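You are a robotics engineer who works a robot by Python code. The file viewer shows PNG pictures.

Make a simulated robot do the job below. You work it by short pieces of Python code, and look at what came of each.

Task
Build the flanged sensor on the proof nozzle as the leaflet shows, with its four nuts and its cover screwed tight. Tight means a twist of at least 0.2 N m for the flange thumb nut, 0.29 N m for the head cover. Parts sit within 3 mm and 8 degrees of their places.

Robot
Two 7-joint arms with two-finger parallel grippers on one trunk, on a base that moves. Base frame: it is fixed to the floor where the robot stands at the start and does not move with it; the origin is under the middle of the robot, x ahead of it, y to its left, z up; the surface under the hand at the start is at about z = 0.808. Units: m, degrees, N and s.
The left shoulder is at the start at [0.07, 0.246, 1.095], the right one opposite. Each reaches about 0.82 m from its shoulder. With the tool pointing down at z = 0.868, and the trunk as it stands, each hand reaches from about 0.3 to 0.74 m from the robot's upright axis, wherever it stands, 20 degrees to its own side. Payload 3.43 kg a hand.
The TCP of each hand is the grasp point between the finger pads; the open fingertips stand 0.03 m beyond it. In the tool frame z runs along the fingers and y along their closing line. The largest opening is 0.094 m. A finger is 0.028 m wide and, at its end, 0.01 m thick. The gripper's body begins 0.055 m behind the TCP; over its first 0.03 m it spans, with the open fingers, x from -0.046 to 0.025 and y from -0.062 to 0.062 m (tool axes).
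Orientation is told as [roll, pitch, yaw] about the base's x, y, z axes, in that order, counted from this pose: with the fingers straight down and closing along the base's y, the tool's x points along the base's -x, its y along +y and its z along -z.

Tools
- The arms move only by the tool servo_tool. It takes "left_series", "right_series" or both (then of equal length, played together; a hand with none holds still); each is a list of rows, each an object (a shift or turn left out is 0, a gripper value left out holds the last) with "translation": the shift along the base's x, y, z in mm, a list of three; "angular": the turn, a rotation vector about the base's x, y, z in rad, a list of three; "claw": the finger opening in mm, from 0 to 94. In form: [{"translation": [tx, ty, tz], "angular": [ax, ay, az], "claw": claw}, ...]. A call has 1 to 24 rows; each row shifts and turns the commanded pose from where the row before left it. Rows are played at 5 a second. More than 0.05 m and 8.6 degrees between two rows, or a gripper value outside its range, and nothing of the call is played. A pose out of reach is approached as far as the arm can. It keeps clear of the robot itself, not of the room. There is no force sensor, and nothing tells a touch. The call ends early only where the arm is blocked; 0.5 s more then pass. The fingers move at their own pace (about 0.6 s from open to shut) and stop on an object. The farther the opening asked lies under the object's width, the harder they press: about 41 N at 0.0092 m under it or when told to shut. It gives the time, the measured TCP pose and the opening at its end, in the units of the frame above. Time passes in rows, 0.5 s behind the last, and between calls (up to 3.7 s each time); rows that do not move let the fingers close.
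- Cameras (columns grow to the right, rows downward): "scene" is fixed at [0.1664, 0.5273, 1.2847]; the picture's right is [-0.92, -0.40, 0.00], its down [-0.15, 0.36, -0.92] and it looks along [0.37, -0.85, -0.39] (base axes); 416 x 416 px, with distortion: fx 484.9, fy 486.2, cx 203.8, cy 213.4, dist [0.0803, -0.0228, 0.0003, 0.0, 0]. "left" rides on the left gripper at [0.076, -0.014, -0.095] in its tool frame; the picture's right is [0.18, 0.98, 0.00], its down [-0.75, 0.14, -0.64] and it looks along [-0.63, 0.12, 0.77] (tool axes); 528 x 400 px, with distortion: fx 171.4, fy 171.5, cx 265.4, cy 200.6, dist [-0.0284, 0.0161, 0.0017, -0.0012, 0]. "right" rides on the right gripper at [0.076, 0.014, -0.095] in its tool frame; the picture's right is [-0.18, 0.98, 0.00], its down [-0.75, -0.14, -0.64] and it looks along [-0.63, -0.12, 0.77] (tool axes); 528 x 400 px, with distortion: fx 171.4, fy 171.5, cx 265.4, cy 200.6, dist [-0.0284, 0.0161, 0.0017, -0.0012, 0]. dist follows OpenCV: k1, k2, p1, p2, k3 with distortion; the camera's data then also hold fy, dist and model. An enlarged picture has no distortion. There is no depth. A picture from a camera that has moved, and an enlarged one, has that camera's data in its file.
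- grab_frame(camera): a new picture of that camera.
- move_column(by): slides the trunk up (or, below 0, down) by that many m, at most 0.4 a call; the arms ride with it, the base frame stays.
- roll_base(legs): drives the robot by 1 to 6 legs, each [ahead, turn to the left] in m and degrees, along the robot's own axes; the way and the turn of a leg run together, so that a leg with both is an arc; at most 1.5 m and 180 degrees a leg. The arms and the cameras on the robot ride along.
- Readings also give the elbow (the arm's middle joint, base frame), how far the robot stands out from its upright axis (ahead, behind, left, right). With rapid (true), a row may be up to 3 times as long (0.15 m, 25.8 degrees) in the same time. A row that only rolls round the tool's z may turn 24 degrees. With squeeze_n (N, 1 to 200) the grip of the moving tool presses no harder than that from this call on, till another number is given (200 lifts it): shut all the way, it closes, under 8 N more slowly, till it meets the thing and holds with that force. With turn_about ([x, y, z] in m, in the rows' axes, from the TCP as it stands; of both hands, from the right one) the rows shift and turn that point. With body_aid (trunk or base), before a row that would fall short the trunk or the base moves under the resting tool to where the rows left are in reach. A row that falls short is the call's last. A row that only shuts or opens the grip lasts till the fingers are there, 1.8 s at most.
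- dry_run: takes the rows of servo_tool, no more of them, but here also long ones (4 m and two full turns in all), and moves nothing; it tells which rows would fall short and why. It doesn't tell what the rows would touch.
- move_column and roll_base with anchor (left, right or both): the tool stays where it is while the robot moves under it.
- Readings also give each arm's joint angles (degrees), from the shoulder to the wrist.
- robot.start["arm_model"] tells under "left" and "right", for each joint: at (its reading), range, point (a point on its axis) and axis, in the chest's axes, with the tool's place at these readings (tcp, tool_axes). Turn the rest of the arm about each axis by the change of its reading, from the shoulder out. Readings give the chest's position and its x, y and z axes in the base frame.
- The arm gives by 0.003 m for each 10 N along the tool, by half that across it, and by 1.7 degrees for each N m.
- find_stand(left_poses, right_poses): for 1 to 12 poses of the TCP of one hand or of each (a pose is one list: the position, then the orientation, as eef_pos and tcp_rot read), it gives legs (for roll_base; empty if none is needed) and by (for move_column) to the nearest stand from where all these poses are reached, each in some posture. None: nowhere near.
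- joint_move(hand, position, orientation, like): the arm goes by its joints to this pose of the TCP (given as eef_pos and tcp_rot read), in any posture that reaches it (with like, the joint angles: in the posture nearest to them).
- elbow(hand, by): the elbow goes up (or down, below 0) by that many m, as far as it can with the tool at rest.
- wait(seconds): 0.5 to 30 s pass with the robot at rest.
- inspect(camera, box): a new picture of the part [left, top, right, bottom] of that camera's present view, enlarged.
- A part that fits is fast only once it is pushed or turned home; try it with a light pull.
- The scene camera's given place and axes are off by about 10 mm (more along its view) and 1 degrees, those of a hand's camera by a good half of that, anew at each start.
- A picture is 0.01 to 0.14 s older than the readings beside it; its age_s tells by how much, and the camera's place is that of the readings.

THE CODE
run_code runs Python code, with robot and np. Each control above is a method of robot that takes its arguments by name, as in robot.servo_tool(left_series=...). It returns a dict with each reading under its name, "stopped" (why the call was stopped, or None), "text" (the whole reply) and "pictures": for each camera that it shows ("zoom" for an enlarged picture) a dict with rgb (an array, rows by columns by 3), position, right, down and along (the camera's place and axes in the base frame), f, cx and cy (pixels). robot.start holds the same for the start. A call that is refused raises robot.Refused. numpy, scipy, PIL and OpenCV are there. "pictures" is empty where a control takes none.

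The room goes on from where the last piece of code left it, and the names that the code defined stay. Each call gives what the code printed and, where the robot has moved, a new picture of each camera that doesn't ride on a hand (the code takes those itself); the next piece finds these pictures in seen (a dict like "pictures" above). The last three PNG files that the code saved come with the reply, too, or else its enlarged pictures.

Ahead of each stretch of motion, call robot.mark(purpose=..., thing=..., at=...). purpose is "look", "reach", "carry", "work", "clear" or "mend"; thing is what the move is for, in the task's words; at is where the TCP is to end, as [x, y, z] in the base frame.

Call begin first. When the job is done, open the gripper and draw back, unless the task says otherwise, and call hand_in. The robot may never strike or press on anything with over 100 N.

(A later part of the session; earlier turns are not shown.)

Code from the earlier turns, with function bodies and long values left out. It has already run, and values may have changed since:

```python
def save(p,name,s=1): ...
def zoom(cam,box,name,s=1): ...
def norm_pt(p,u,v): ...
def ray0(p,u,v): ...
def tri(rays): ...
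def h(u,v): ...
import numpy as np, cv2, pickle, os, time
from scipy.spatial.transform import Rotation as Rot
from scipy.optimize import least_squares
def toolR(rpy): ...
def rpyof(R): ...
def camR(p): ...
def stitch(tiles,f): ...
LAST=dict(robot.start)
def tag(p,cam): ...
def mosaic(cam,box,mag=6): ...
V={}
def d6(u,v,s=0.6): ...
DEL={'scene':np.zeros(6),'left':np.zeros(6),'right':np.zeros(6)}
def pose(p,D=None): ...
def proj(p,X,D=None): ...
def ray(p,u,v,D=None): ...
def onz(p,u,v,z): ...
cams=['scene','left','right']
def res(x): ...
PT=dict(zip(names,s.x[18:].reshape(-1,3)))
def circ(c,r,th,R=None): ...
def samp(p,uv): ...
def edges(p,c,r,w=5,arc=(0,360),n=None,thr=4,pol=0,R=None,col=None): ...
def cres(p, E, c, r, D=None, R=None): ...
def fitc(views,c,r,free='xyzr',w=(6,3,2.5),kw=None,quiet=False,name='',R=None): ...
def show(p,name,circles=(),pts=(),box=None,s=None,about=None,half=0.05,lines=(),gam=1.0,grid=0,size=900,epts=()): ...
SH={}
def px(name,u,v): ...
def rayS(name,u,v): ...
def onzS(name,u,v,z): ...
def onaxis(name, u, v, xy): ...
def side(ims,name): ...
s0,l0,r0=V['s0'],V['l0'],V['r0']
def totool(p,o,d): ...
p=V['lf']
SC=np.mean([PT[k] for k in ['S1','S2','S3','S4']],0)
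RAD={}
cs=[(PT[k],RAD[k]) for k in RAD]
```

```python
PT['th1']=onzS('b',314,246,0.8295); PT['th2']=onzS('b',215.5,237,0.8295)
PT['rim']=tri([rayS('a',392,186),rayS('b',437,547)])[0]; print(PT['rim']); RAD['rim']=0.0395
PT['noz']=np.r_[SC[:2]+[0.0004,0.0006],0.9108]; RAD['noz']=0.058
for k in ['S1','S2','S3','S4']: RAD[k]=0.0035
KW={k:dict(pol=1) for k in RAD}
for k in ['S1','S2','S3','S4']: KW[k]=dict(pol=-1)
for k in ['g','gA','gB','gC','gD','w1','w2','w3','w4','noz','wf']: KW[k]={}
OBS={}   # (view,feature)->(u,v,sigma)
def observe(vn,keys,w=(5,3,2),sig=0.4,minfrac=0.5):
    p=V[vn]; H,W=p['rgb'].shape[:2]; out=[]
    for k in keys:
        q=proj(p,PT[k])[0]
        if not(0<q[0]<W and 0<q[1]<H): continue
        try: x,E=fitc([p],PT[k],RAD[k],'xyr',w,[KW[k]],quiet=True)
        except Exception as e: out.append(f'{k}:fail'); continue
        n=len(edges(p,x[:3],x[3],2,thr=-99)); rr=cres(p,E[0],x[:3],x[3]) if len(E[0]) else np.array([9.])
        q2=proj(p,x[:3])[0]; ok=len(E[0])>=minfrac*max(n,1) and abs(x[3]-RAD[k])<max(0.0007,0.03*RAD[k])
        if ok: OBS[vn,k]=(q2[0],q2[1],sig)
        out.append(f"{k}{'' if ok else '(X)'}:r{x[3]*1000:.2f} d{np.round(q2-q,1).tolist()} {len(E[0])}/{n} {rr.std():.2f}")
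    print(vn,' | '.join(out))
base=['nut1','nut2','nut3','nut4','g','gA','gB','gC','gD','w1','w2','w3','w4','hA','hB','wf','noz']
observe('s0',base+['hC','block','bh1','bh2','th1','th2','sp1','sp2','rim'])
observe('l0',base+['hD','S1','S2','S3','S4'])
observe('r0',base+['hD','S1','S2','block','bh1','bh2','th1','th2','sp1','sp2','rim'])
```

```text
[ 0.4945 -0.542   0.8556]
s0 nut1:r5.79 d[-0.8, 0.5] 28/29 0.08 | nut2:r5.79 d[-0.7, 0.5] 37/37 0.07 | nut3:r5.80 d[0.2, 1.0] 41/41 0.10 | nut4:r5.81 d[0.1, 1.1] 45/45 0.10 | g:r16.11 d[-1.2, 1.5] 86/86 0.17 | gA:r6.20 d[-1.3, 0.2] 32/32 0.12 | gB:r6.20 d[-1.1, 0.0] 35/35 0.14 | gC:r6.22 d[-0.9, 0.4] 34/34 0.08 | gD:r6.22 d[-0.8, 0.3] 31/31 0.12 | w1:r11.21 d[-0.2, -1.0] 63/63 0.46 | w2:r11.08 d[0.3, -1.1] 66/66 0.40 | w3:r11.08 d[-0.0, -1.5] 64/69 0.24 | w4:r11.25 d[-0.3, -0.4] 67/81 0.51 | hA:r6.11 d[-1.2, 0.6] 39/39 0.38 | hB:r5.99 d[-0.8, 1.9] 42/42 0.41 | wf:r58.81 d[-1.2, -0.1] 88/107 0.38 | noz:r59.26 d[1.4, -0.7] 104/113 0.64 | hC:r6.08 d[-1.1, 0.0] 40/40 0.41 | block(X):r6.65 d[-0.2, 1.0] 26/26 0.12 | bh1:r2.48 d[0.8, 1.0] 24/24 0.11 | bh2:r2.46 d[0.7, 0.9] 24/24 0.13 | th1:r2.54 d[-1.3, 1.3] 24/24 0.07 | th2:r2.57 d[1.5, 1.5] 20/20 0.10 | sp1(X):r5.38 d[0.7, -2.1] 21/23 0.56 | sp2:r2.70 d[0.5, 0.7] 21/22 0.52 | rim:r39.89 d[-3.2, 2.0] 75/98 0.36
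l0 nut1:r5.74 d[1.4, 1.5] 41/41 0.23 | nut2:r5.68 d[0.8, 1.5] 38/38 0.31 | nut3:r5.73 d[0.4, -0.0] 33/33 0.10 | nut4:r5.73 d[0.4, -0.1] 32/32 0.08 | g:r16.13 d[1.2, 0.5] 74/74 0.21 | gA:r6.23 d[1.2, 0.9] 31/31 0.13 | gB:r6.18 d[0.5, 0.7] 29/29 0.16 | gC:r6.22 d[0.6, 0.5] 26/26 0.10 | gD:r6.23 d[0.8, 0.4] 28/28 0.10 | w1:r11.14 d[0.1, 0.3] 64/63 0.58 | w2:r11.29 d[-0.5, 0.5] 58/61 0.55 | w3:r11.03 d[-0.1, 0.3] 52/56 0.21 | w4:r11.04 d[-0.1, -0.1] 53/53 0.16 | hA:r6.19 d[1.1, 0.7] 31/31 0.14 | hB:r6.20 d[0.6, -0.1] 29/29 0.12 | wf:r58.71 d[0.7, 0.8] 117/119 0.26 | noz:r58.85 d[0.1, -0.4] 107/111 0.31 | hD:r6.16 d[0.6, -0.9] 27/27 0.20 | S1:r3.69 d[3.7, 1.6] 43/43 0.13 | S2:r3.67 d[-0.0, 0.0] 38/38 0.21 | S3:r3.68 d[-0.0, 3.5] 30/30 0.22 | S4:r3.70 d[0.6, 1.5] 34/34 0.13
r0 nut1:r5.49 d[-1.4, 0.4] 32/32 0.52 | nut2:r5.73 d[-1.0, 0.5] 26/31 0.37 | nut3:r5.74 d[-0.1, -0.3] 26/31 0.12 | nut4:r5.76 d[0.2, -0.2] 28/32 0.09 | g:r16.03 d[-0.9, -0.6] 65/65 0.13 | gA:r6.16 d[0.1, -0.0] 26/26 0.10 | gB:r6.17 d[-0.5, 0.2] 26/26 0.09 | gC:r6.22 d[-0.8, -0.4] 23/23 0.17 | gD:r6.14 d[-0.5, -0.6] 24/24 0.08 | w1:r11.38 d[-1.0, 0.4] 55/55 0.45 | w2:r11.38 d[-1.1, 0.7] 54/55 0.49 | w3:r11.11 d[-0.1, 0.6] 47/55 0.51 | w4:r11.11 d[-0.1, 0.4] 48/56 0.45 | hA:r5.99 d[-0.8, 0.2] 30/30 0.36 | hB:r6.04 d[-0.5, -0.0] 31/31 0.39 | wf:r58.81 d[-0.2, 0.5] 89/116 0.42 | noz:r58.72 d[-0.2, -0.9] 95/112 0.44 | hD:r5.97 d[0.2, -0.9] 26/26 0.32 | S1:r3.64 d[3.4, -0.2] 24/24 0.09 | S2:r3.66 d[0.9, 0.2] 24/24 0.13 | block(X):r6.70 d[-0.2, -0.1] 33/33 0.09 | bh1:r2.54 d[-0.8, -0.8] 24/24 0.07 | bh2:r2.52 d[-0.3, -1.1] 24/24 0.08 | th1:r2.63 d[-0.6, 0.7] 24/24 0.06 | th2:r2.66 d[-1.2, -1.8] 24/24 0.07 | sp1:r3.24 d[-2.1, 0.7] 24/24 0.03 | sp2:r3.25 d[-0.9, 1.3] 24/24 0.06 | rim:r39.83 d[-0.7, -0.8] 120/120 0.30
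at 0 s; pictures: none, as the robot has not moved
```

```python
for k in ['nut1','nut2','nut3','nut4']: RAD[k]=0.00575
for k in ['gA','gB','gC','gD','hA','hB','hC','hD']: RAD[k]=0.0062
for k in ['S1','S2','S3','S4']: RAD[k]=0.00368
RAD.update(g=0.0161,wf=0.0588,noz=0.0588,block=0.0067,bh1=0.0025,bh2=0.0025,th1=0.0026,th2=0.0026,sp1=0.00325,sp2=0.00325,rim=0.03985)
for k in ['sp1','sp2']: OBS.pop(('s0',k),None)
observe('s0',['block']);observe('r0',['block'])
for k in ['w1','w2','w3','w4','hA','hB','hC','hD','noz','wf','rim']:
    for vn in ['s0','l0','r0']:
        if (vn,k) in OBS: OBS[vn,k]=OBS[vn,k][:2]+(0.8,)
# finger corners (tool frame), from the enlarged finger pictures
show(V['rf'],'b',gam=0.55,size=1400); show(V['lf'],'c',gam=0.5,size=1400); show(V['sf'],'a',gam=0.6)
FOBS=[]
for vn,nm,lst in [('rf','b',[(355,161,1,-1),(409,280,-1,-1),(902,67,1,1),(896,205,-1,1)]),('lf','c',[(473,68,1,-1),(479,205,-1,-1),(1012,162,1,1),(958,277,-1,1)])]:
    for u,v,sx,sy in lst: FOBS.append((vn,np.array([sx*0.0137,sy*0.0469,0.0297]),px(nm,u,v),1.5))
SFOBS=[(np.array([-0.0137,-0.0469,0.0297]),px('a',453,716)),(np.array([0.0137,-0.0469,0.0297]),px('a',590,727))]
GROUPS=[['nut1','nut2','nut3','nut4'],['S1','S2','S3','S4'],['w1','w2','w3','w4'],['g','gA','gB','gC','gD'],['hA','hB','hC','hD'],['block','bh1','bh2'],['th1','th2']]
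VD={}  # per-pose reading error, keyed by pose id
def pid(p): return (p['cam'],)+tuple(np.r_[p['tcp'],p['rpy']].tolist()) if p['cam']!='scene' else None
def pose(p,D=None):
    D=D or {**DEL,**VD}
    d=D[p['cam']]; R=camR(p)
    o=np.array(p['position'])+R@d[:3]; R=R@Rot.from_rotvec(d[3:]).as_matrix()
    e=D.get(pid(p))
    if e is not None:
        Re=Rot.from_rotvec(e[3:]).as_matrix(); o=p['tcp']+e[:3]+Re@(o-p['tcp']); R=Re@R
    return o,R
def tcpof(p,D=None):
    D=D or {**DEL,**VD}; e=D.get(pid(p),np.zeros(6))
    return p['tcp']+e[:3], Rot.from_rotvec(e[3:]).as_matrix()@toolR(p['rpy'])
SIGP,SIGR=0.0004,np.radians(0.12)
def BA(verbose=True):
    from collections import Counter
    cnt=Counter(k for _,k in OBS); ks=[k for k in cnt if cnt[k]>=2]; ob=[(vn,k,o) for (vn,k),o in OBS.items() if k in ks]
    vns=sorted({vn for vn,_,_ in ob}); pids=sorted({pid(V[v]) for v in vns}-{None}); keys=cams+pids; n=len(keys)
    byv={v:([ks.index(k) for vn,k,o in ob if vn==v],np.array([o for vn,k,o in ob if vn==v])) for v in vns}
    def res(x):
        D={c:x[6*i:6*i+6] for i,c in enumerate(keys)}; X=x[6*n:].reshape(-1,3); r=[]
        for v in vns:
            ii,o=byv[v]; r.append(((proj(V[v],X[ii],D)-o[:,:2])/o[:,2:]).ravel())
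        for vn,Xt,uv,sg in FOBS:
            t,R=tcpof(V[vn],D); r.append((proj(V[vn],t+R@Xt,D)[0]-uv)/sg)
        for Xt,uv in SFOBS:
            t,R=tcpof(V['lf'],D); r.append((proj(V['sf'],t+R@Xt,D)[0]-uv)/3)
        for c,s in zip(cams,[1,.6,.6]): r+=[D[c][:3]/(0.007*s),D[c][3:]/np.radians(0.7*s)]
        for c in pids: r+=[D[c][:3]/SIGP,D[c][3:]/SIGR]
        for g in GROUPS:
            z=np.array([X[ks.index(k),2] for k in g if k in ks])
            if len(z)>1: r.append((z-z.mean())/0.0001)
        return np.concatenate(r)
    x0=np.r_[np.concatenate([{**DEL,**VD}.get(c,np.zeros(6)) for c in keys]),np.concatenate([PT[k] for k in ks])]
    s=least_squares(res,x0,loss='soft_l1',f_scale=1.5,x_scale=1e-3)
    C=np.linalg.inv(s.jac.T@s.jac); sd=np.sqrt(np.diag(C))
    for i,c in enumerate(keys):
        (DEL if i<3 else VD)[c]=s.x[6*i:6*i+6]
        if verbose: print(c if i<3 else [v for v in vns if pid(V[v])==c],np.round(s.x[6*i:6*i+3]*1000,2),np.round(np.degrees(s.x[6*i+3:6*i+6]),3),'sd',np.round(sd[6*i:6*i+3]*1000,2),np.round(np.degrees(sd[6*i+3:6*i+6]),2))
    for i,k in enumerate(ks): PT[k]=s.x[6*n+3*i:6*n+3*i+3]
    for v in vns:
        ii,o=byv[v]; e=proj(V[v],np.array([PT[ks[i]] for i in ii]))-o[:,:2]; j=np.argmax(np.linalg.norm(e,axis=1))
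        if verbose: print(v,len(ii),'rms',round(float(np.sqrt((e**2).mean())),2),'worst',ks[ii[j]],np.round(e[j],1))
    if verbose: print('finger',[np.round(proj(V[vn],tcpof(V[vn])[0]+tcpof(V[vn])[1]@Xt)[0]-uv,1).tolist() for vn,Xt,uv,sg in FOBS])
    return ks
ks=BA()
print({k:np.round(PT[k]*1000,1).tolist() for k in ks})
```

```text
s0 block:r6.65 d[-0.2, 1.0] 26/26 0.12
r0 block:r6.70 d[-0.2, -0.1] 33/33 0.09
scene [ 1.87 -5.35  5.81] [ 0.984  0.945 -0.203] sd [1.33 1.4  1.63] [0.09 0.09 0.1 ]
left [ 1.15 -2.8   7.32] [ 0.265  0.124 -0.157] sd [0.44 0.45 0.43] [0.17 0.15 0.12]
right [-0.07  2.24  2.58] [-0.038  0.061 -0.129] sd [0.4  0.46 0.43] [0.17 0.14 0.12]
['l0'] [ 0.07 -0.08 -0.04] [0.03  0.011 0.015] sd [0.39 0.4  0.37] [0.11 0.12 0.11]
['r0'] [-0.08  0.11  0.03] [-0.035  0.017  0.075] sd [0.39 0.41 0.37] [0.12 0.12 0.12]
l0 20 rms 0.16 worst w4 [0.1 0.5]
r0 26 rms 0.14 worst rim [0.1 0.5]
s0 23 rms 0.14 worst noz [-0.3 -0.5]
finger [[-0.3, -1.9], [1.0, 0.0], [-0.5, -0.1], [-0.2, 2.9], [1.3, 0.5], [0.4, -0.3], [-0.1, -0.8], [-1.3, -0.2]]
{'nut1': [384.6, -143.5, 821.7], 'nut2': [394.3, -81.3, 821.8], 'nut3': [441.3, 11.8, 821.8], 'nut4': [439.2, 58.9, 821.8], 'g': [570.3, -143.7, 817.8], 'gA': [532.5, -168.3, 817.8], 'gB': [545.6, -105.9, 817.8], 'gC': [608.0, -119.1, 817.8], 'gD': [594.9, -181.4, 817.8], 'w1': [472.3, -138.4, 817.7], 'w2': [484.7, -79.7, 817.7], 'w3': [496.9, -20.7, 817.7], 'w4': [509.4, 38.2, 817.7], 'hA': [567.4, -16.9, 907.9], 'hB': [580.5, 45.5, 907.9], 'wf': [605.2, 7.7, 908.0], 'noz': [435.6, -335.2, 908.0], 'bh1': [371.3, -488.2, 818.9], 'bh2': [378.8, -520.4, 818.9], 'th1': [392.4, -564.0, 824.9], 'th2': [382.6, -595.6, 824.9], 'rim': [499.3, -543.2, 850.3], 'hD': [629.7, -30.1, 907.9], 'S1': [397.8, -359.7, 936.7], 'S2': [410.9, -297.2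, 936.6], 'block': [375.0, -504.3, 818.9]}
at 0 s; pictures: b.png, c.png, a.png
```

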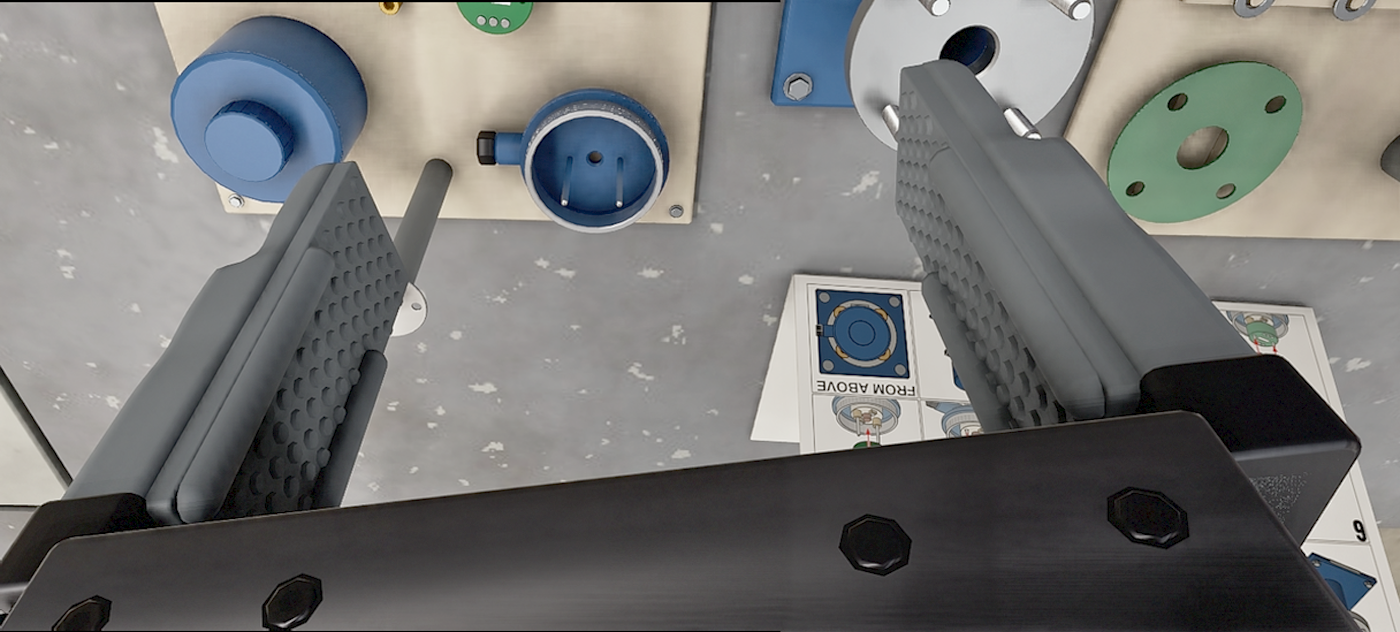

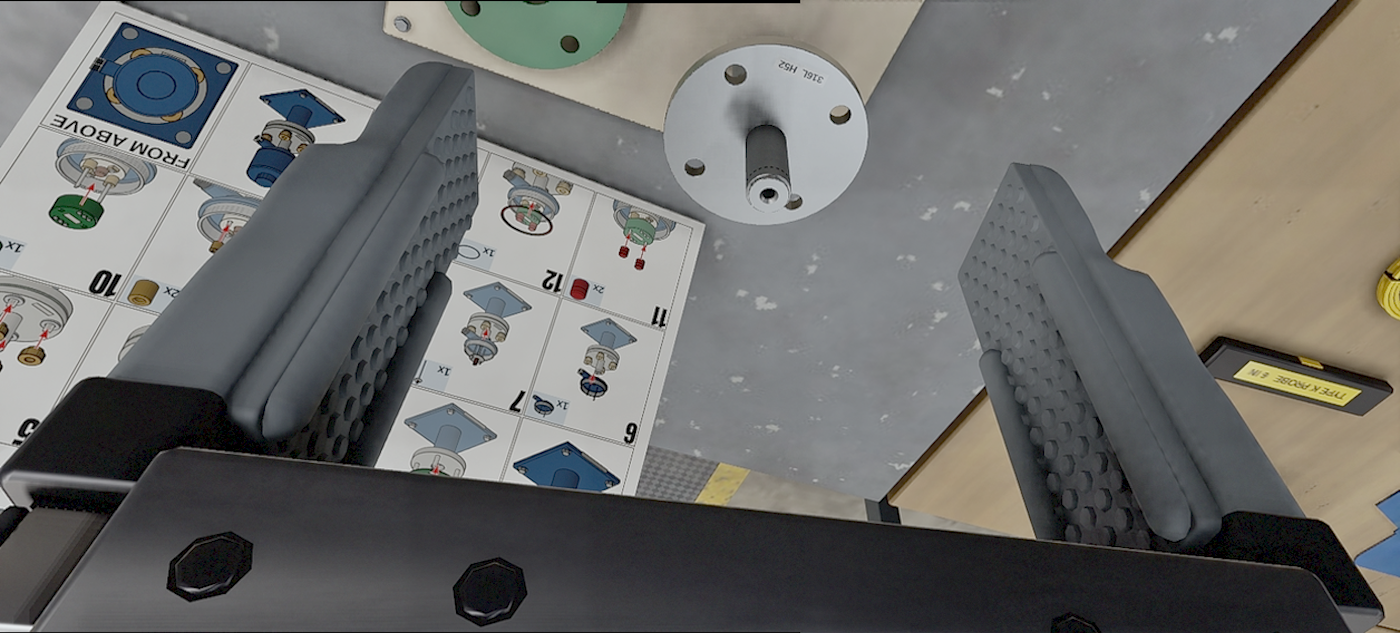

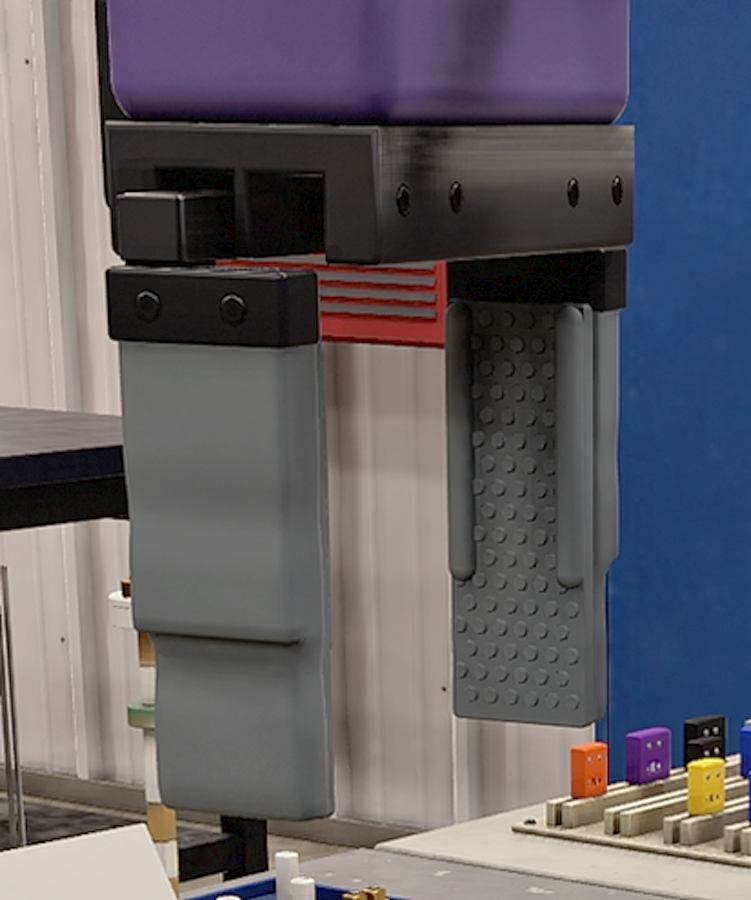

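```python
for f in ['a.png','b.png','c.png']: os.remove(f)
lib3=r'''
CMD={h:[np.array(robot.start[h+'_eef_pos']),toolR(robot.start[h+'_tcp_rot']),94.] for h in ['left','right']}
def Y(yaw): return toolR([0,0,yaw])
def smooth_path(p0,vias,rad):
    P=[np.array(p0,float)]+[np.array(v,float) for v in vias]; out=[P[0]]
    for i in range(1,len(P)-1):
        a,b,c=P[i-1],P[i],P[i+1]; la,lc=np.linalg.norm(a-b),np.linalg.norm(c-b)
        if la<1e-6 or lc<1e-6: continue
        r=rad[i-1] if isinstance(rad,(list,tuple)) else rad
        s=b+(a-b)/la*min(r,la*(0.5 if i>1 else 0.9)); e=b+(c-b)/lc*min(r,lc*(0.5 if i<len(P)-2 else 0.9))
        for t in np.linspace(0,1,15): out.append((1-t)**2*s+2*t*(1-t)*b+t*t*e)
    out.append(P[-1]); out=np.array(out); L=np.r_[0,np.cumsum(np.linalg.norm(np.diff(out,axis=0),axis=1))]
    return out,L
def prof(n,ramp=2):
    w=np.array([min(1,(i+0.7)/(ramp+0.7),(n-1-i+0.7)/(ramp+0.7)) for i in range(n)]); return np.cumsum(w)/w.sum()
def plan(start,vias,R=None,claw=None,step=0.04,rad=0.04,n=None,rspan=(0,1),cspan=(0,1),dyaw=None,ramp=2):
    # list of (pos,R,claw) poses on a blended path
    p0,Ra,c0=start; pts,L=smooth_path(p0,vias,rad); R=Ra if R is None else R; claw=c0 if claw is None else claw
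    rv=Rot.from_matrix(R@Ra.T).as_rotvec(); big=np.zeros(3)
    if dyaw is not None:
        big=np.array([0,0,np.radians(dyaw)]); rv=Rot.from_matrix(Rot.from_rotvec(-big).as_matrix()@R@Ra.T).as_rotvec()
    sp=lambda s,a:float(np.clip((s-a[0])/(a[1]-a[0]),0,1))
    for m in ([n] if n else range(1,200)):
        S=prof(m,ramp); dS=np.diff(np.r_[0,S]); dr=np.diff([0]+[sp(s,rspan) for s in S])
        if n or (dS.max()*L[-1]<=step+1e-9 and dr.max()*np.linalg.norm(rv+big)<=np.radians(8.3)): break
    return [(np.array([np.interp(s*L[-1],L,pts[:,k]) for k in range(3)]),Rot.from_rotvec(big*sp(s,rspan)).as_matrix()@Rot.from_rotvec(rv*sp(s,rspan)).as_matrix()@Ra,c0+(claw-c0)*sp(s,cspan)) for s in S]
def rows_of(start,poses):
    p,R,c=start; rows=[]
    for q,Q,cl in poses:
        row={'translation':[round(float(v),3) for v in (q-p)*1000],'angular':[round(float(v),6) for v in Rot.from_matrix(Q@R.T).as_rotvec()]}
        if abs(cl-c)>1e-6: row['claw']=round(float(cl),2)
        rows.append(row); p,R,c=q,Q,cl
    return rows
def upd(r):
    for k,v in r.items():
        if k not in('pictures','text'): LAST[k]=v
def status(h='right'):
    m=np.array(LAST[h+'_eef_pos']); e=Rot.from_matrix(toolR(LAST[h+'_tcp_rot'])@CMD[h][1].T).as_rotvec()
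    print(h,'t',LAST['time'],'pos',np.round(m*1000,1),'rpy',LAST[h+'_tcp_rot'],'open',round(LAST[h+'_opening']*1000,1),'| meas-cmd',np.round((m-CMD[h][0])*1000,1),np.round(np.degrees(e),2),'| q',LAST[h+'_joint angles'],'chest',LAST.get('chest position'),'STOP '+str(LAST['stopped']) if LAST['stopped'] else '')
def play(right=None,left=None,quiet=False,**kw):
    S={h:list(p) for h,p in [('right',right),('left',left)] if p}; n=max(len(p) for p in S.values())
    for h in S: S[h]+= [S[h][-1]]*(n-len(S[h]))
    for i in range(0,n,24):
        r=robot.servo_tool(**{h+'_series':rows_of(CMD[h],S[h][i:i+24]) for h in S},**kw); upd(r)
        for h in S: CMD[h]=list(S[h][i:i+24][-1])
        if r['stopped']:
            print(r['text']); break
    if not quiet:
        for h in S: status(h)
    return r
def dry(poses,h='right',start=None):
    r=robot.dry_run(**{h+'_series':rows_of(start or CMD[h],poses)}); print(r['text'])
def end(poses): return list(poses[-1])
def mark(purpose,thing,at): robot.mark(purpose=purpose,thing=thing,at=[round(float(v),4) for v in at])
'''
open('lib3.py','w').write(lib3); exec(lib3)
fitc([l0,r0],PT['g'],0.0587,'r',name='gasket outer')
fitc([s0],PT['g'],0.0587,'r',kw=[dict(arc=(220,380))],name='gasket outer')
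A=lambda *v:np.array(v,float)
dry([(A(0.46,0.30,1.22),Y(0),94)],'left')
seq=[(A(0.5635,-0.176,0.92),Y(-12),56),(A(0.5635,-0.176,0.842),Y(-12),56),(A(0.5635,-0.176,1.0),Y(-12),56),(A(0.429,-0.367,1.0),Y(-12),56),(A(0.429,-0.367,0.94),Y(-12),56),(A(0.605,0.008,1.04),Y(-12),56),(A(0.605,0.008,0.96),Y(-12),56),(A(0.605,0.008,1.12),Y(-12),56)]
dry(seq)
dry([(A(0.509,0.038,0.92),Y(78),56),(A(0.509,0.038,0.84),Y(78),56)])
dry([(A(0.509,0.038,0.92),Y(-102),56),(A(0.509,0.038,0.84),Y(-102),56)])
```

```text
gasket outer [ 570.25 -143.67  817.82   58.91] [(116, 120, 0.25), (114, 119, 0.23)]
gasket outer [ 570.25 -143.67  817.82   58.86] [(50, 51, 0.12)]
every row is in reach
right hand would fall short: row 6, 8 (row 6: the arm would meet the other arm; short by 0.153 m and 0.0 degrees; no clear posture reaches the last pose from here; it does with the base 0.2 m ahead and 0.0 to the left and the trunk moved by 0.15; it does with the tool turned by [29.0, -6.0, 0.0] degrees about the base axes; with body_aid the robot looks for a place from which the rows are in reach)
right hand would fall short: row 1, 2 (row 1: the arm would meet the robot's body; short by 0.574 m and 72.0 degrees; another posture of the arm reaches the last pose; with body_aid the robot looks for a place from which the rows are in reach)
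right hand would fall short: row 1, 2 (row 1: the arm would meet the robot's body; short by 0.583 m and 95.0 degrees; another posture of the arm reaches the last pose; with body_aid the robot looks for a place from which the rows are in reach)
at 0 s; pictures: scene
```

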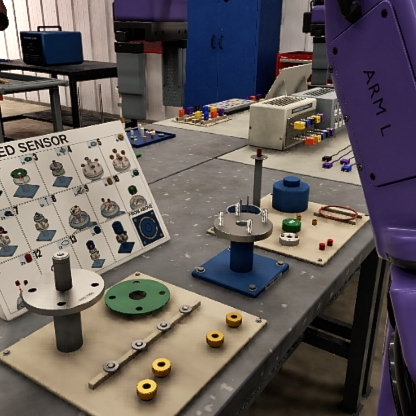

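```python
AM=robot.start['arm_model']
def chest(): return np.array(LAST['chest position']),np.array(LAST['chest axes']).T
def fk(q,h='right',ch=None):
    m=AM[h]; R=np.eye(3); t=np.zeros(3); pts=[]
    for i in range(7):
        a=np.array(m['axis'][i]); a=a/np.linalg.norm(a); c=np.array(m['point'][i]); pts.append(R@c+t)
        Ri=Rot.from_rotvec(a*np.radians(q[i]-m['at'][i])).as_matrix(); t=R@(c-Ri@c)+t; R=R@Ri
    cp,cR=ch or chest()
    return cp+cR@(R@np.array(m['tcp'])+t), cR@R@np.array(m['tool_axes']).T, np.array([cp+cR@p for p in pts])
p,R,pp=fk(LAST['right_joint angles']); print(p,rpyof(R),pp)
p,R,pp=fk(LAST['left_joint angles'],'left'); print(p,rpyof(R),pp)
def dry2(right,left):
    n=max(len(right),len(left)); right=right+[right[-1]]*(n-len(right)); left=left+[left[-1]]*(n-len(left))
    print(robot.dry_run(right_series=rows_of(CMD['right'],right),left_series=rows_of(CMD['left'],left))['text'])
LP=[(A(0.46,0.30,1.22),Y(0),94)]
dry2(seq,LP)
dry2(seq[:5]+[(A(0.45,-0.3,1.05),Y(-12),56),(A(0.509,0.038,0.92),Y(78),56),(A(0.509,0.038,0.84),Y(78),56)],LP)
dry2(seq[:5]+[(A(0.45,-0.3,1.05),Y(-12),56),(A(0.509,0.038,0.92),Y(-102),56),(A(0.509,0.038,0.84),Y(-102),56)],LP)
dry2(seq[:5]+[(A(0.45,-0.3,1.05),Y(-12),56),(A(0.439,0.059,0.92),Y(0),56),(A(0.439,0.059,0.84),Y(0),56)],LP)
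```

```text
[ 0.2995 -0.488   1.2049] [ 0.2546 -0.1061 -0.043 ] [[ 0.0699 -0.1776  1.0952]
 [ 0.0699 -0.2468  1.0952]
 [ 0.0818 -0.2261  1.1787]
 [ 0.1253 -0.2022  1.3775]
 [ 0.1855 -0.292   1.4026]
 [ 0.2991 -0.4888  1.3949]
 [ 0.2993 -0.4886  1.3398]]
[ 0.4331 -0.034   1.2145] [ 0.2482 -1.5782 -0.0669] [[ 0.0701  0.1765  1.0952]
 [ 0.0701  0.2457  1.0952]
 [ 0.0968  0.2338  1.177 ]
 [ 0.1792  0.1861  1.3584]
 [ 0.2595  0.1177  1.3931]
 [ 0.4279 -0.0348  1.4043]
 [ 0.4294 -0.0346  1.3494]]
every row is in reach
every row is in reach
right hand would fall short: row 7 (row 7: the arm would meet the robot's body; short by 0.087 m and 21.0 degrees; another posture of the arm reaches the last pose; with body_aid the robot looks for a place from which the rows are in reach)
every row is in reach
at 0 s; pictures: scene
```

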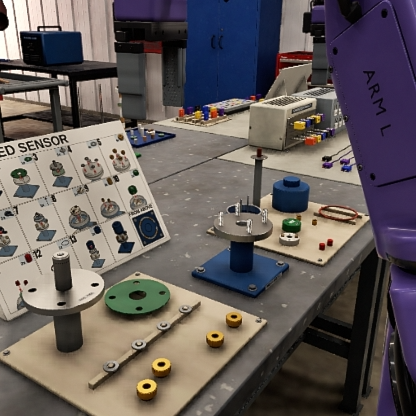

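```python
yaw=-12; yt=Y(yaw)[:,1]
Gg=np.r_[PT['g'][:2]-0.0333*yt[:2],0.8425]
pr=plan(CMD['right'],[A(0.50,-0.26,1.06),Gg+[0,0,0.06]],R=Y(yaw),claw=56.6,step=0.042,rad=0.12)
pl=plan(CMD['left'],[A(0.46,0.30,1.22)],R=Y(0),step=0.045)
print(len(pr),len(pl)); dry2(pr,pl)
mark('reach','gasket',Gg)
r=play(pr,pl); print(r['text'])
print(fk(LAST['right_joint angles'])[0],fk(LAST['left_joint angles'],'left')[0])
def grab(cam='right',name='a',s=2):
    p=tag(robot.grab_frame(camera=cam)['pictures'][cam],cam); save(p,name+'.png',s); return p
grab()
```

```text
15 10
every row is in reach
right t 4.7 pos [ 561.7 -174.6  900.9] rpy [0.0, 0.0, -11.9] open 56.5 | meas-cmd [-1.6  1.6 -1.6] [ 0.  -0.   0.1] | q [142.3, -12.3, 1.4, 94.0, 26.3, -54.4, 26.9] chest [0.0275, -0.0005, 1.0998] 
left t 4.7 pos [ 457.9  300.1 1219.2] rpy [-0.1, -0.3, 0.0] open 94.1 | meas-cmd [-2.1  0.1 -0.8] [-0.1 -0.3 -0. ] | q [168.8, 44.7, 39.2, 91.5, 3.8, -131.0, 76.5] chest [0.0275, -0.0005, 1.0998] 
time: 4.7
left_eef_pos: [0.4579, 0.3001, 1.2192]
left_tcp_rot: [-0.1, -0.3, 0.0]
left_opening: 0.0941
left_joint angles: [168.8, 44.7, 39.2, 91.5, 3.8, -131.0, 76.5]
left_elbow: [0.1368, 0.4359, 1.3075]
right_eef_pos: [0.5617, -0.1746, 0.9009]
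right_tcp_rot: [0.0, 0.0, -11.9]
right_opening: 0.0565
right_joint angles: [142.3, -12.3, 1.4, 94.0, 26.3, -54.4, 26.9]
right_elbow: [0.2656, -0.1839, 1.301]
left joints allow a turn about the tool's z of: [280.0, -110.0]
right joints allow a turn about the tool's z of: [20.0, -260.0]
trunk travel left (down, up): [-0.675, 0.165]
robot x, y, heading: [0.0006, -0.0018, 0.0]
stands out: [0.612, 0.271, 0.516, 0.311]
chest position: [0.0275, -0.0005, 1.0998]
chest axes: [[0.9997, -0.0005, -0.025], [0.0005, 1.0, -0.0001], [0.025, 0.0001, 0.9997]]
[ 0.5393 -0.1752  0.9097] [0.4275 0.3003 1.2264]
at 5 s; pictures: scene, a.png
```

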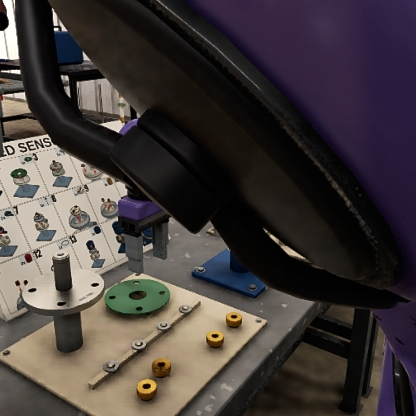

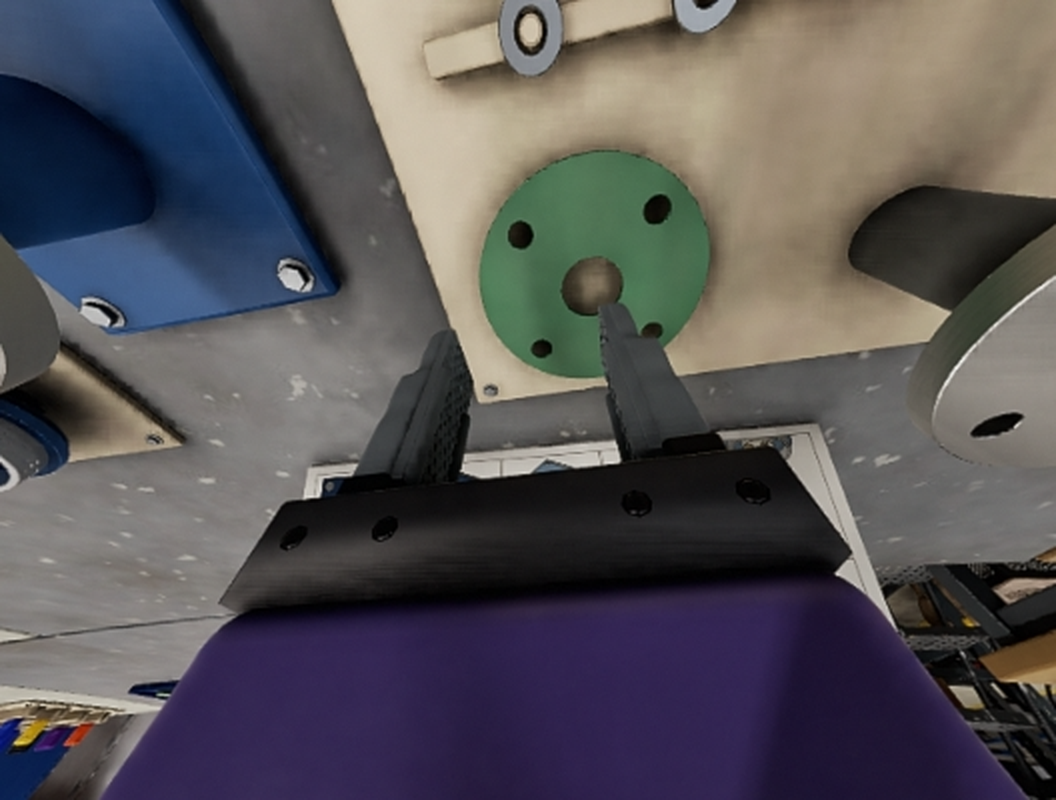

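```python
TILT=Rot.from_rotvec([0,0.025,0]).as_matrix()
def fk2(q,h='right',ch=None):
    p,R,pp=fk(q,h,ch); return TILT@p+[0,0,0.004],TILT@R,pp@TILT.T
for hh in ['right','left']:
    p,R,pp=fk2(LAST[hh+'_joint angles'],hh); print(p,rpyof(R),pp[3],LAST[hh+'_eef_pos'])
def ik(pos,R,h,q0,ch=None,wq=0.001,fix=None):
    rg=np.array(AM[h]['range'])
    def f(q):
        p,Q,pp=fk2(q,h,ch); r=np.r_[(p-pos)*1000,np.degrees(Rot.from_matrix(Q@R.T).as_rotvec())*3,wq*(q-q0)]
        return r if fix is None else np.r_[r,q[fix[0]]-fix[1]]
    s=least_squares(f,np.clip(q0,rg[:,0]+.01,rg[:,1]-.01),bounds=(rg[:,0],rg[:,1])); return s.x,np.linalg.norm(s.fun[:6])
camS=pose(s0)[0]
def segd(a,b,c,d):
    t=np.linspace(0,1,40)[:,None]; return np.linalg.norm((a+(b-a)*t)[:,None]-(c+(d-c)*t)[None],axis=2).min()
tg={'noz':A(0.4356,-0.335,0.92),'nozR':A(0.37,-0.335,1.05),'high':A(0.43,-0.335,1.25),'oring':A(0.28,-0.7,0.82),'well':A(0.605,0.008,1.05),'nut4':A(0.44,0.06,0.83)}
def clear(q):
    p,R,pp=fk2(q,'left'); ch=[pp[1],pp[3],pp[5],p]
    return {k:round(min(segd(camS,camS+(v-camS)*0.7,ch[i],ch[i+1]) for i in range(3)),3) for k,v in tg.items()},np.round(pp[3],3)
print('start',clear(robot.start['left_joint angles'])); print('now',clear(LAST['left_joint angles']))
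for T in [A(0.46,0.15,1.22),A(0.50,0.18,1.25),A(0.56,0.2,1.24),A(0.56,0.26,1.22),A(0.60,0.3,1.2)]:
    for q2 in [5,15,25,35]:
        q,e=ik(T,Y(0),'left',np.array(LAST['left_joint angles']),fix=(1,q2))
        if e<1: print(T,np.round(q),clear(q))
```

```text
[ 0.5619 -0.1752  0.8999] [ -0.0168  -0.0342 -11.8093] [ 0.2987 -0.1842  1.2944] [0.5617, -0.1746, 0.9009]
[0.458  0.3003 1.2193] [-0.0357 -0.2832 -0.0033] [0.1679 0.4364 1.3021] [0.4579, 0.3001, 1.2192]
start ({'noz': np.float64(0.113), 'nozR': np.float64(0.082), 'high': np.float64(0.078), 'oring': np.float64(0.055), 'well': np.float64(0.206), 'nut4': np.float64(0.189)}, array([0.213, 0.186, 1.354]))
now ({'noz': np.float64(0.048), 'nozR': np.float64(0.036), 'high': np.float64(0.027), 'oring': np.float64(0.031), 'well': np.float64(0.064), 'nut4': np.float64(0.072)}, array([0.168, 0.436, 1.302]))
[0.46 0.15 1.22] [ 165.   25.   45.   89.   10. -118.   79.] ({'noz': np.float64(0.082), 'nozR': np.float64(0.058), 'high': np.float64(0.05), 'oring': np.float64(0.044), 'well': np.float64(0.095), 'nut4': np.float64(0.143)}, array([0.196, 0.349, 1.347]))
[0.46 0.15 1.22] [ 146.   35.   72.   89.    3. -134.  103.] ({'noz': np.float64(0.025), 'nozR': np.float64(0.004), 'high': np.float64(0.022), 'oring': np.float64(0.007), 'well': np.float64(0.057), 'nut4': np.float64(0.088)}, array([0.252, 0.389, 1.294]))
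[0.5  0.18 1.25] [ 170.    6.   18.   75.   31. -119.   56.] ({'noz': np.float64(0.113), 'nozR': np.float64(0.088), 'high': np.float64(0.086), 'oring': np.float64(0.063), 'well': np.float64(0.127), 'nut4': np.float64(0.182)}, array([0.182, 0.265, 1.371]))
[0.5  0.18 1.25] [ 166.   15.   31.   75.   21. -122.   67.] ({'noz': np.float64(0.096), 'nozR': np.float64(0.07), 'high': np.float64(0.063), 'oring': np.float64(0.051), 'well': np.float64(0.127), 'nut4': np.float64(0.164)}, array([0.198, 0.306, 1.36 ]))
[0.5  0.18 1.25] [ 157.   25.   50.   75.   12. -131.   82.] ({'noz': np.float64(0.063), 'nozR': np.float64(0.037), 'high': np.float64(0.023), 'oring': np.float64(0.027), 'well': np.float64(0.111), 'nut4': np.float64(0.131)}, array([0.228, 0.348, 1.333]))
[0.5  0.18 1.25] [ 133.   33.   88.   75.   15. -164.  123.] ({'noz': np.float64(0.001), 'nozR': np.float64(0.031), 'high': np.float64(0.059), 'oring': np.float64(0.028), 'well': np.float64(0.031), 'nut4': np.float64(0.075)}, array([0.291, 0.38 , 1.264]))
[0.56 0.2  1.24] [ 158.    5.   17.   60.   31. -122.   54.] ({'noz': np.float64(0.085), 'nozR': np.float64(0.054), 'high': np.float64(0.04), 'oring': np.float64(0.037), 'well': np.float64(0.151), 'nut4': np.float64(0.165)}, array([0.24 , 0.263, 1.347]))
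[0.56 0.2  1.24] [ 153.   15.   36.   60.   17. -128.   67.] ({'noz': np.float64(0.064), 'nozR': np.float64(0.033), 'high': np.float64(0.016), 'oring': np.float64(0.021), 'well': np.float64(0.124), 'nut4': np.float64(0.143)}, array([0.255, 0.304, 1.331]))
[0.56 0.2  1.24] [ 140.   25.   66.   60.    5. -144.   89.] ({'noz': np.float64(0.023), 'nozR': np.float64(0.009), 'high': np.float64(0.036), 'oring': np.float64(0.013), 'well': np.float64(0.068), 'nut4': np.float64(0.104)}, array([0.289, 0.344, 1.29 ]))
[0.56 0.26 1.22] [ 160.    5.    5.   65.   32. -115.   41.] ({'noz': np.float64(0.09), 'nozR': np.float64(0.059), 'high': np.float64(0.048), 'oring': np.float64(0.042), 'well': np.float64(0.156), 'nut4': np.float64(0.167)}, array([0.229, 0.269, 1.352]))
[0.56 0.26 1.22] [ 158.   15.   20.   65.   19. -119.   51.] ({'noz': np.float64(0.074), 'nozR': np.float64(0.045), 'high': np.float64(0.031), 'oring': np.float64(0.032), 'well': np.float64(0.133), 'nut4': np.float64(0.148)}, array([0.234, 0.311, 1.342]))
[0.56 0.26 1.22] [ 152.   25.   38.   65.    8. -126.   64.] ({'noz': np.float64(0.048), 'nozR': np.float64(0.02), 'high': np.float64(0.004), 'oring': np.float64(0.014), 'well': np.float64(0.094), 'nut4': np.float64(0.119)}, array([0.249, 0.352, 1.318]))
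[0.56 0.26 1.22] [ 136.   35.   71.   65.   -1. -147.   89.] ({'noz': np.float64(0.007), 'nozR': np.float64(0.03), 'high': np.float64(0.056), 'oring': np.float64(0.027), 'well': np.float64(0.029), 'nut4': np.float64(0.071)}, array([0.284, 0.389, 1.265]))
[0.6 0.3 1.2] [ 151.    5.   -2.   54.   36. -117.   35.] ({'noz': np.float64(0.064), 'nozR': np.float64(0.03), 'high': np.float64(0.011), 'oring': np.float64(0.02), 'well': np.float64(0.133), 'nut4': np.float64(0.15)}, array([0.271, 0.272, 1.326]))
[0.6 0.3 1.2] [ 149.   15.   17.   54.   19. -120.   45.] ({'noz': np.float64(0.05), 'nozR': np.float64(0.019), 'high': np.float64(0.008), 'oring': np.float64(0.01), 'well': np.float64(0.106), 'nut4': np.float64(0.132)}, array([0.272, 0.313, 1.317]))
[0.6 0.3 1.2] [ 144.   25.   39.   54.    4. -128.   58.] ({'noz': np.float64(0.026), 'nozR': np.float64(0.009), 'high': np.float64(0.031), 'oring': np.float64(0.009), 'well': np.float64(0.068), 'nut4': np.float64(0.103)}, array([0.281, 0.351, 1.293]))
[0.6 0.3 1.2] [ 122.   34.   90.   54.   -4. -164.   97.] ({'noz': np.float64(0.03), 'nozR': np.float64(0.062), 'high': np.float64(0.098), 'oring': np.float64(0.052), 'well': np.float64(0.01), 'nut4': np.float64(0.052)}, array([0.318, 0.384, 1.223]))
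at 5 s; pictures: none, as the robot has not moved
```

```python
def sim(poses,h,q0=None):
    q=np.array(LAST[h+'_joint angles'] if q0 is None else q0,float); out=[]
    for p,R,_ in poses:
        q,e=ik(p,R,h,q,wq=0.01); out.append((q,e))
    return out
for T in [A(0.46,0.30,0.93),A(0.42,0.40,0.93),A(0.36,0.46,0.92)]:
    ps=plan(CMD['left'],[A(0.46,0.31,1.02),T],step=0.045,rad=0.1)
    o=sim(ps,'left'); print(T,len(ps))
    for q,e in o[1::3]+[o[-1]]: print(np.round(q),round(e,1),np.round(fk2(q,'left')[2][3],3),round(np.linalg.norm(fk2(q,'left')[2][3]-camS),3))
    print({k:float(v) for k,v in clear(o[-1][0])[0].items()})
    for q1 in [110,90,70]:
        q,e=ik(T,Y(0),'left',o[-1][0],fix=(0,q1)); c=clear(q); print('  ',np.round(q),round(e,1),{k:float(v) for k,v in c[0].items()},c[1])
grab('left')
```

```text
[0.46 0.3  0.93] 9
[ 167.   49.   40.   97.   -3. -126.   76.] 0.0 [0.171 0.452 1.285] 0.068
[ 158.   61.   38.  113.  -26. -109.   73.] 0.0 [0.18  0.491 1.226] 0.068
[146.  65.  35. 119. -46. -93.  70.] 0.0 [0.198 0.501 1.191] 0.103
[144.  65.  35. 120. -48. -91.  70.] 0.0 [0.201 0.501 1.188] 0.106
{'noz': 0.082, 'nozR': 0.093, 'high': 0.101, 'oring': 0.085, 'well': 0.077, 'nut4': 0.049}
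   [ 110.   74.   74.  120.  -50. -108.   80.] 0.0 {'noz': 0.131, 'nozR': 0.147, 'high': 0.169, 'oring': 0.12, 'well': 0.09, 'nut4': 0.079} [0.203 0.516 1.12 ]
   [  90.   74.   95.  120.  -50. -115.   83.] 0.0 {'noz': 0.143, 'nozR': 0.16, 'high': 0.191, 'oring': 0.125, 'well': 0.09, 'nut4': 0.086} [0.204 0.517 1.094]
   [  70.   73.  117.  120.  -50. -123.   88.] 0.0 {'noz': 0.152, 'nozR': 0.169, 'high': 0.21, 'oring': 0.128, 'well': 0.09, 'nut4': 0.091} [0.207 0.514 1.065]
[0.42 0.4  0.93] 10
[ 167.   49.   40.   97.   -3. -126.   76.] 0.0 [0.171 0.452 1.286] 0.068
[ 160.   63.   37.  113.  -25. -111.   73.] 0.0 [0.174 0.495 1.224] 0.069
[ 158.   86.   30.  121.  -45. -114.   71.] 0.0 [0.136 0.534 1.117] 0.174
[ 157.   95.   31.  122.  -50. -121.   71.] 0.0 [0.116 0.536 1.072] 0.222
{'noz': 0.169, 'nozR': 0.179, 'high': 0.203, 'oring': 0.129, 'well': 0.135, 'nut4': 0.101}
   [ 110.   93.   76.  122.  -50. -115.   68.] 0.0 {'noz': 0.16, 'nozR': 0.176, 'high': 0.189, 'oring': 0.129, 'well': 0.133, 'nut4': 0.097} [0.114 0.537 1.091]
   [  90.   93.   95.  122.  -50. -114.   67.] 0.0 {'noz': 0.158, 'nozR': 0.173, 'high': 0.186, 'oring': 0.129, 'well': 0.132, 'nut4': 0.096} [0.114 0.537 1.096]
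   [  70.   93.  115.  122.  -50. -113.   66.] 0.0 {'noz': 0.155, 'nozR': 0.17, 'high': 0.183, 'oring': 0.129, 'well': 0.131, 'nut4': 0.095} [0.114 0.537 1.101]
[0.36 0.46 0.92] 11
[ 167.   49.   40.   98.   -3. -126.   76.] 0.0 [0.171 0.453 1.285] 0.067
[ 160.   65.   36.  114.  -27. -111.   73.] 0.0 [0.17  0.5   1.215] 0.075
[ 158.  100.   37.  125.  -40. -134.   80.] 0.0 [0.107 0.534 1.056] 0.24
[ 149.  118.   47.  126.  -43. -148.   75.] 0.0 [0.052 0.511 0.983] 0.325
[ 149.  118.   47.  126.  -43. -148.   75.] 0.0 [0.052 0.511 0.983] 0.325
{'noz': 0.173, 'nozR': 0.179, 'high': 0.23, 'oring': 0.129, 'well': 0.157, 'nut4': 0.122}
   [ 110.  110.   77.  126.  -51. -120.   58.] 0.0 {'noz': 0.171, 'nozR': 0.179, 'high': 0.201, 'oring': 0.129, 'well': 0.154, 'nut4': 0.112} [0.034 0.529 1.065]
   [  90.  109.   93.  126.  -52. -112.   53.] 0.0 {'noz': 0.16, 'nozR': 0.173, 'high': 0.185, 'oring': 0.129, 'well': 0.149, 'nut4': 0.106} [0.032 0.529 1.097]
   [  70.  110.  110.  126.  -52. -103.   49.] 0.0 {'noz': 0.145, 'nozR': 0.156, 'high': 0.167, 'oring': 0.129, 'well': 0.142, 'nut4': 0.098} [0.032 0.527 1.13 ]
at 5 s; pictures: a.png
```

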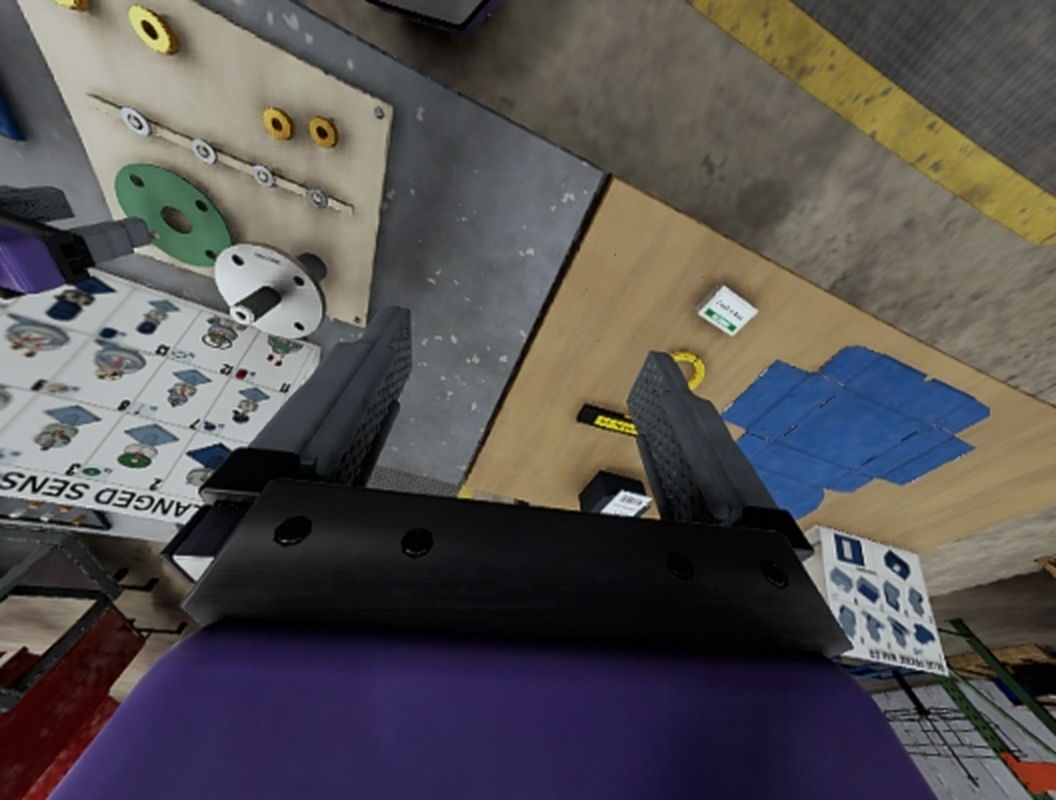

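```python
for vias in [[A(0.62,0.33,1.06),A(0.55,0.44,0.94),A(0.44,0.45,0.93)],[A(0.60,0.30,1.0),A(0.50,0.47,0.93)],[A(0.58,0.28,0.95),A(0.45,0.45,0.93)]]:
    ps=plan(CMD['left'],vias,step=0.045,rad=0.12)
    o=sim(ps,'left'); print(len(ps),[round(float(np.linalg.norm(fk2(q,'left')[2][3]-camS)),3) for q,e in o],np.round(o[-1][0]))
    print({k:float(v) for k,v in clear(o[-1][0])[0].items()})
V['r1']=mosaic('right',[215,0,365,200])
observe('r1',['g','gA','gB','gD','w1'],w=(14,6,3,2))
show(V['r1'],'a',circles=[(PT[k],RAD[k]) for k in ['g','gA','gB','gC','gD','w1']],gam=0.8)
```

```text
13 [0.086, 0.087, 0.096, 0.113, 0.131, 0.142, 0.141, 0.13, 0.119, 0.124, 0.16, 0.196, 0.212] [ 147.   93.   40.  112.  -51. -118.   60.]
{'noz': 0.169, 'nozR': 0.179, 'high': 0.198, 'oring': 0.129, 'well': 0.16, 'nut4': 0.123}
12 [0.085, 0.082, 0.087, 0.099, 0.115, 0.128, 0.129, 0.121, 0.115, 0.124, 0.137, 0.144] [ 142.   76.   35.   96.  -49. -102.   46.]
{'noz': 0.127, 'nozR': 0.138, 'high': 0.144, 'oring': 0.12, 'well': 0.132, 'nut4': 0.099}
13 [0.084, 0.079, 0.079, 0.087, 0.101, 0.117, 0.128, 0.124, 0.114, 0.12, 0.154, 0.185, 0.199] [ 150.   90.   35.  110.  -51. -115.   58.]
{'noz': 0.165, 'nozR': 0.177, 'high': 0.19, 'oring': 0.129, 'well': 0.158, 'nut4': 0.121}
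r1 g:r16.08 d[-4.4, -3.1] 102/112 0.46 | gA:r6.18 d[-5.4, -4.2] 79/81 0.51 | gB:r6.14 d[-3.4, -3.5] 90/90 0.28 | gD:r6.18 d[-5.0, -2.4] 61/61 0.30 | w1:r11.09 d[-4.3, -11.8] 84/84 0.25
at 5 s; pictures: a.png
```

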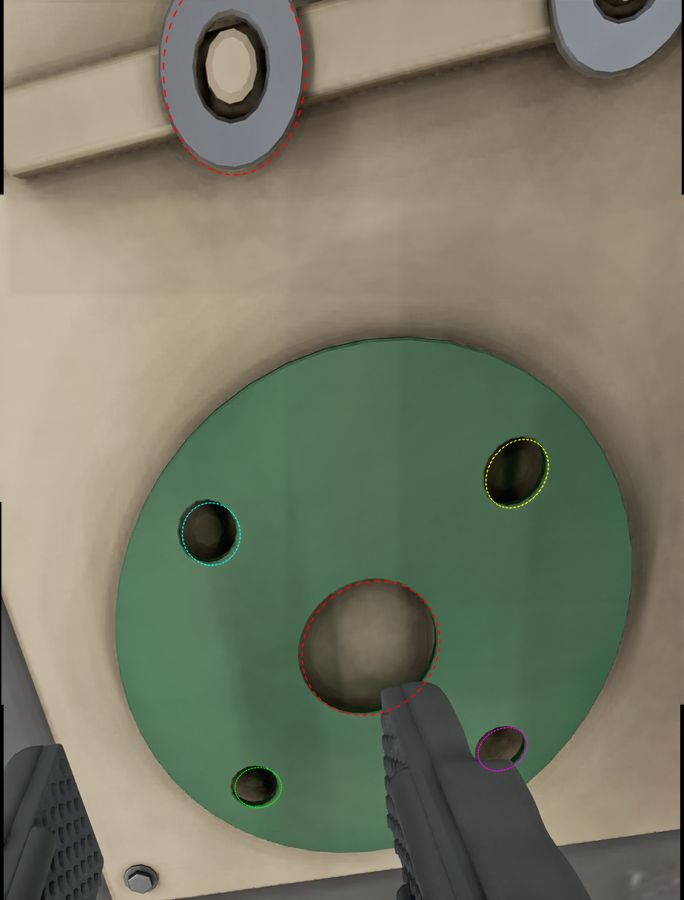

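```python
BA()
print({k:np.round(PT[k]*1000,1).tolist() for k in ['g','gA','gB','gC','gD','w1','noz','wf']})
def true_tcp(h='right'):
    p=dict(cam=h,tcp=np.array(LAST[h+'_eef_pos']),rpy=np.array(LAST[h+'_tcp_rot'])); return tcpof(p)
def off(h='right'): return true_tcp(h)[0]-CMD[h][0]
Gg=np.r_[PT['g'][:2]-0.0333*yt[:2],PT['g'][2]+0.030-0.0055]
pl=plan(CMD['left'],[A(0.62,0.33,1.06),A(0.55,0.44,0.94),A(0.44,0.45,0.93)],step=0.045,rad=0.12)
pr=plan(CMD['right'],[Gg+[0,0,0.010]-off()],n=6)
pr=[tuple(CMD['right'])]*(len(pl)-6)+pr
dry2(pr,pl)
mark('reach','gasket',Gg)
r=play(pr,pl); print(Gg)
```

```text
scene [ 1.88 -6.17  6.98] [ 0.961  0.99  -0.251] sd [1.25 1.2  1.05] [0.07 0.08 0.07]
left [ 1.19 -2.6   7.33] [ 0.345  0.101 -0.152] sd [0.42 0.39 0.42] [0.14 0.14 0.11]
right [-0.19  2.31  2.6 ] [-0.011  0.122 -0.159] sd [0.38 0.4  0.4 ] [0.14 0.12 0.11]
['l0'] [ 0.01 -0.26 -0.03] [0.018 0.02  0.006] sd [0.37 0.4  0.36] [0.11 0.12 0.1 ]
['r0'] [-0.16  0.13  0.03] [-0.039  0.062  0.003] sd [0.4  0.39 0.37] [0.11 0.12 0.09]
['r1'] [ 0.15  0.14 -0.01] [ 0.005 -0.045  0.095] sd [0.38 0.35 0.36] [0.11 0.12 0.1 ]
l0 20 rms 0.18 worst w4 [0.2 0.5]
r0 26 rms 0.17 worst w1 [ 0.5 -0.4]
r1 5 rms 0.05 worst gB [-0.  -0.1]
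s0 23 rms 0.15 worst noz [-0.3 -0.5]
finger [[-0.5, -2.1], [0.7, -0.0], [-0.6, 0.1], [-0.4, 3.0], [1.5, 0.5], [0.5, -0.3], [-0.0, -0.9], [-1.2, -0.1]]
{'g': [569.3, -144.0, 818.5], 'gA': [531.6, -168.6, 818.5], 'gB': [544.8, -106.3, 818.5], 'gC': [607.0, -119.5, 818.5], 'gD': [593.9, -181.7, 818.5], 'w1': [471.4, -138.6, 818.5], 'noz': [434.9, -335.2, 908.6], 'wf': [604.3, 7.1, 908.5]}
every row is in reach
right t 7.8 pos [ 561.8 -177.3  852. ] rpy [0.0, 0.0, -11.9] open 56.5 | meas-cmd [-2.   1.1 -2.6] [ 0.  -0.   0.1] | q [135.7, -12.3, 0.7, 93.3, 24.8, -47.7, 24.3] chest [0.027, 0.0002, 1.1005] 
left t 7.8 pos [438.1 449.9 928.9] rpy [-0.3, -0.2, -0.1] open 94.1 | meas-cmd [-1.9 -0.1 -1.1] [-0.3 -0.2 -0.1] | q [148.3, 94.6, 38.5, 112.5, -51.4, -118.3, 59.6] chest [0.027, 0.0002, 1.1005] 
[ 0.5624 -0.1766  0.843 ]
at 8 s; pictures: scene
```

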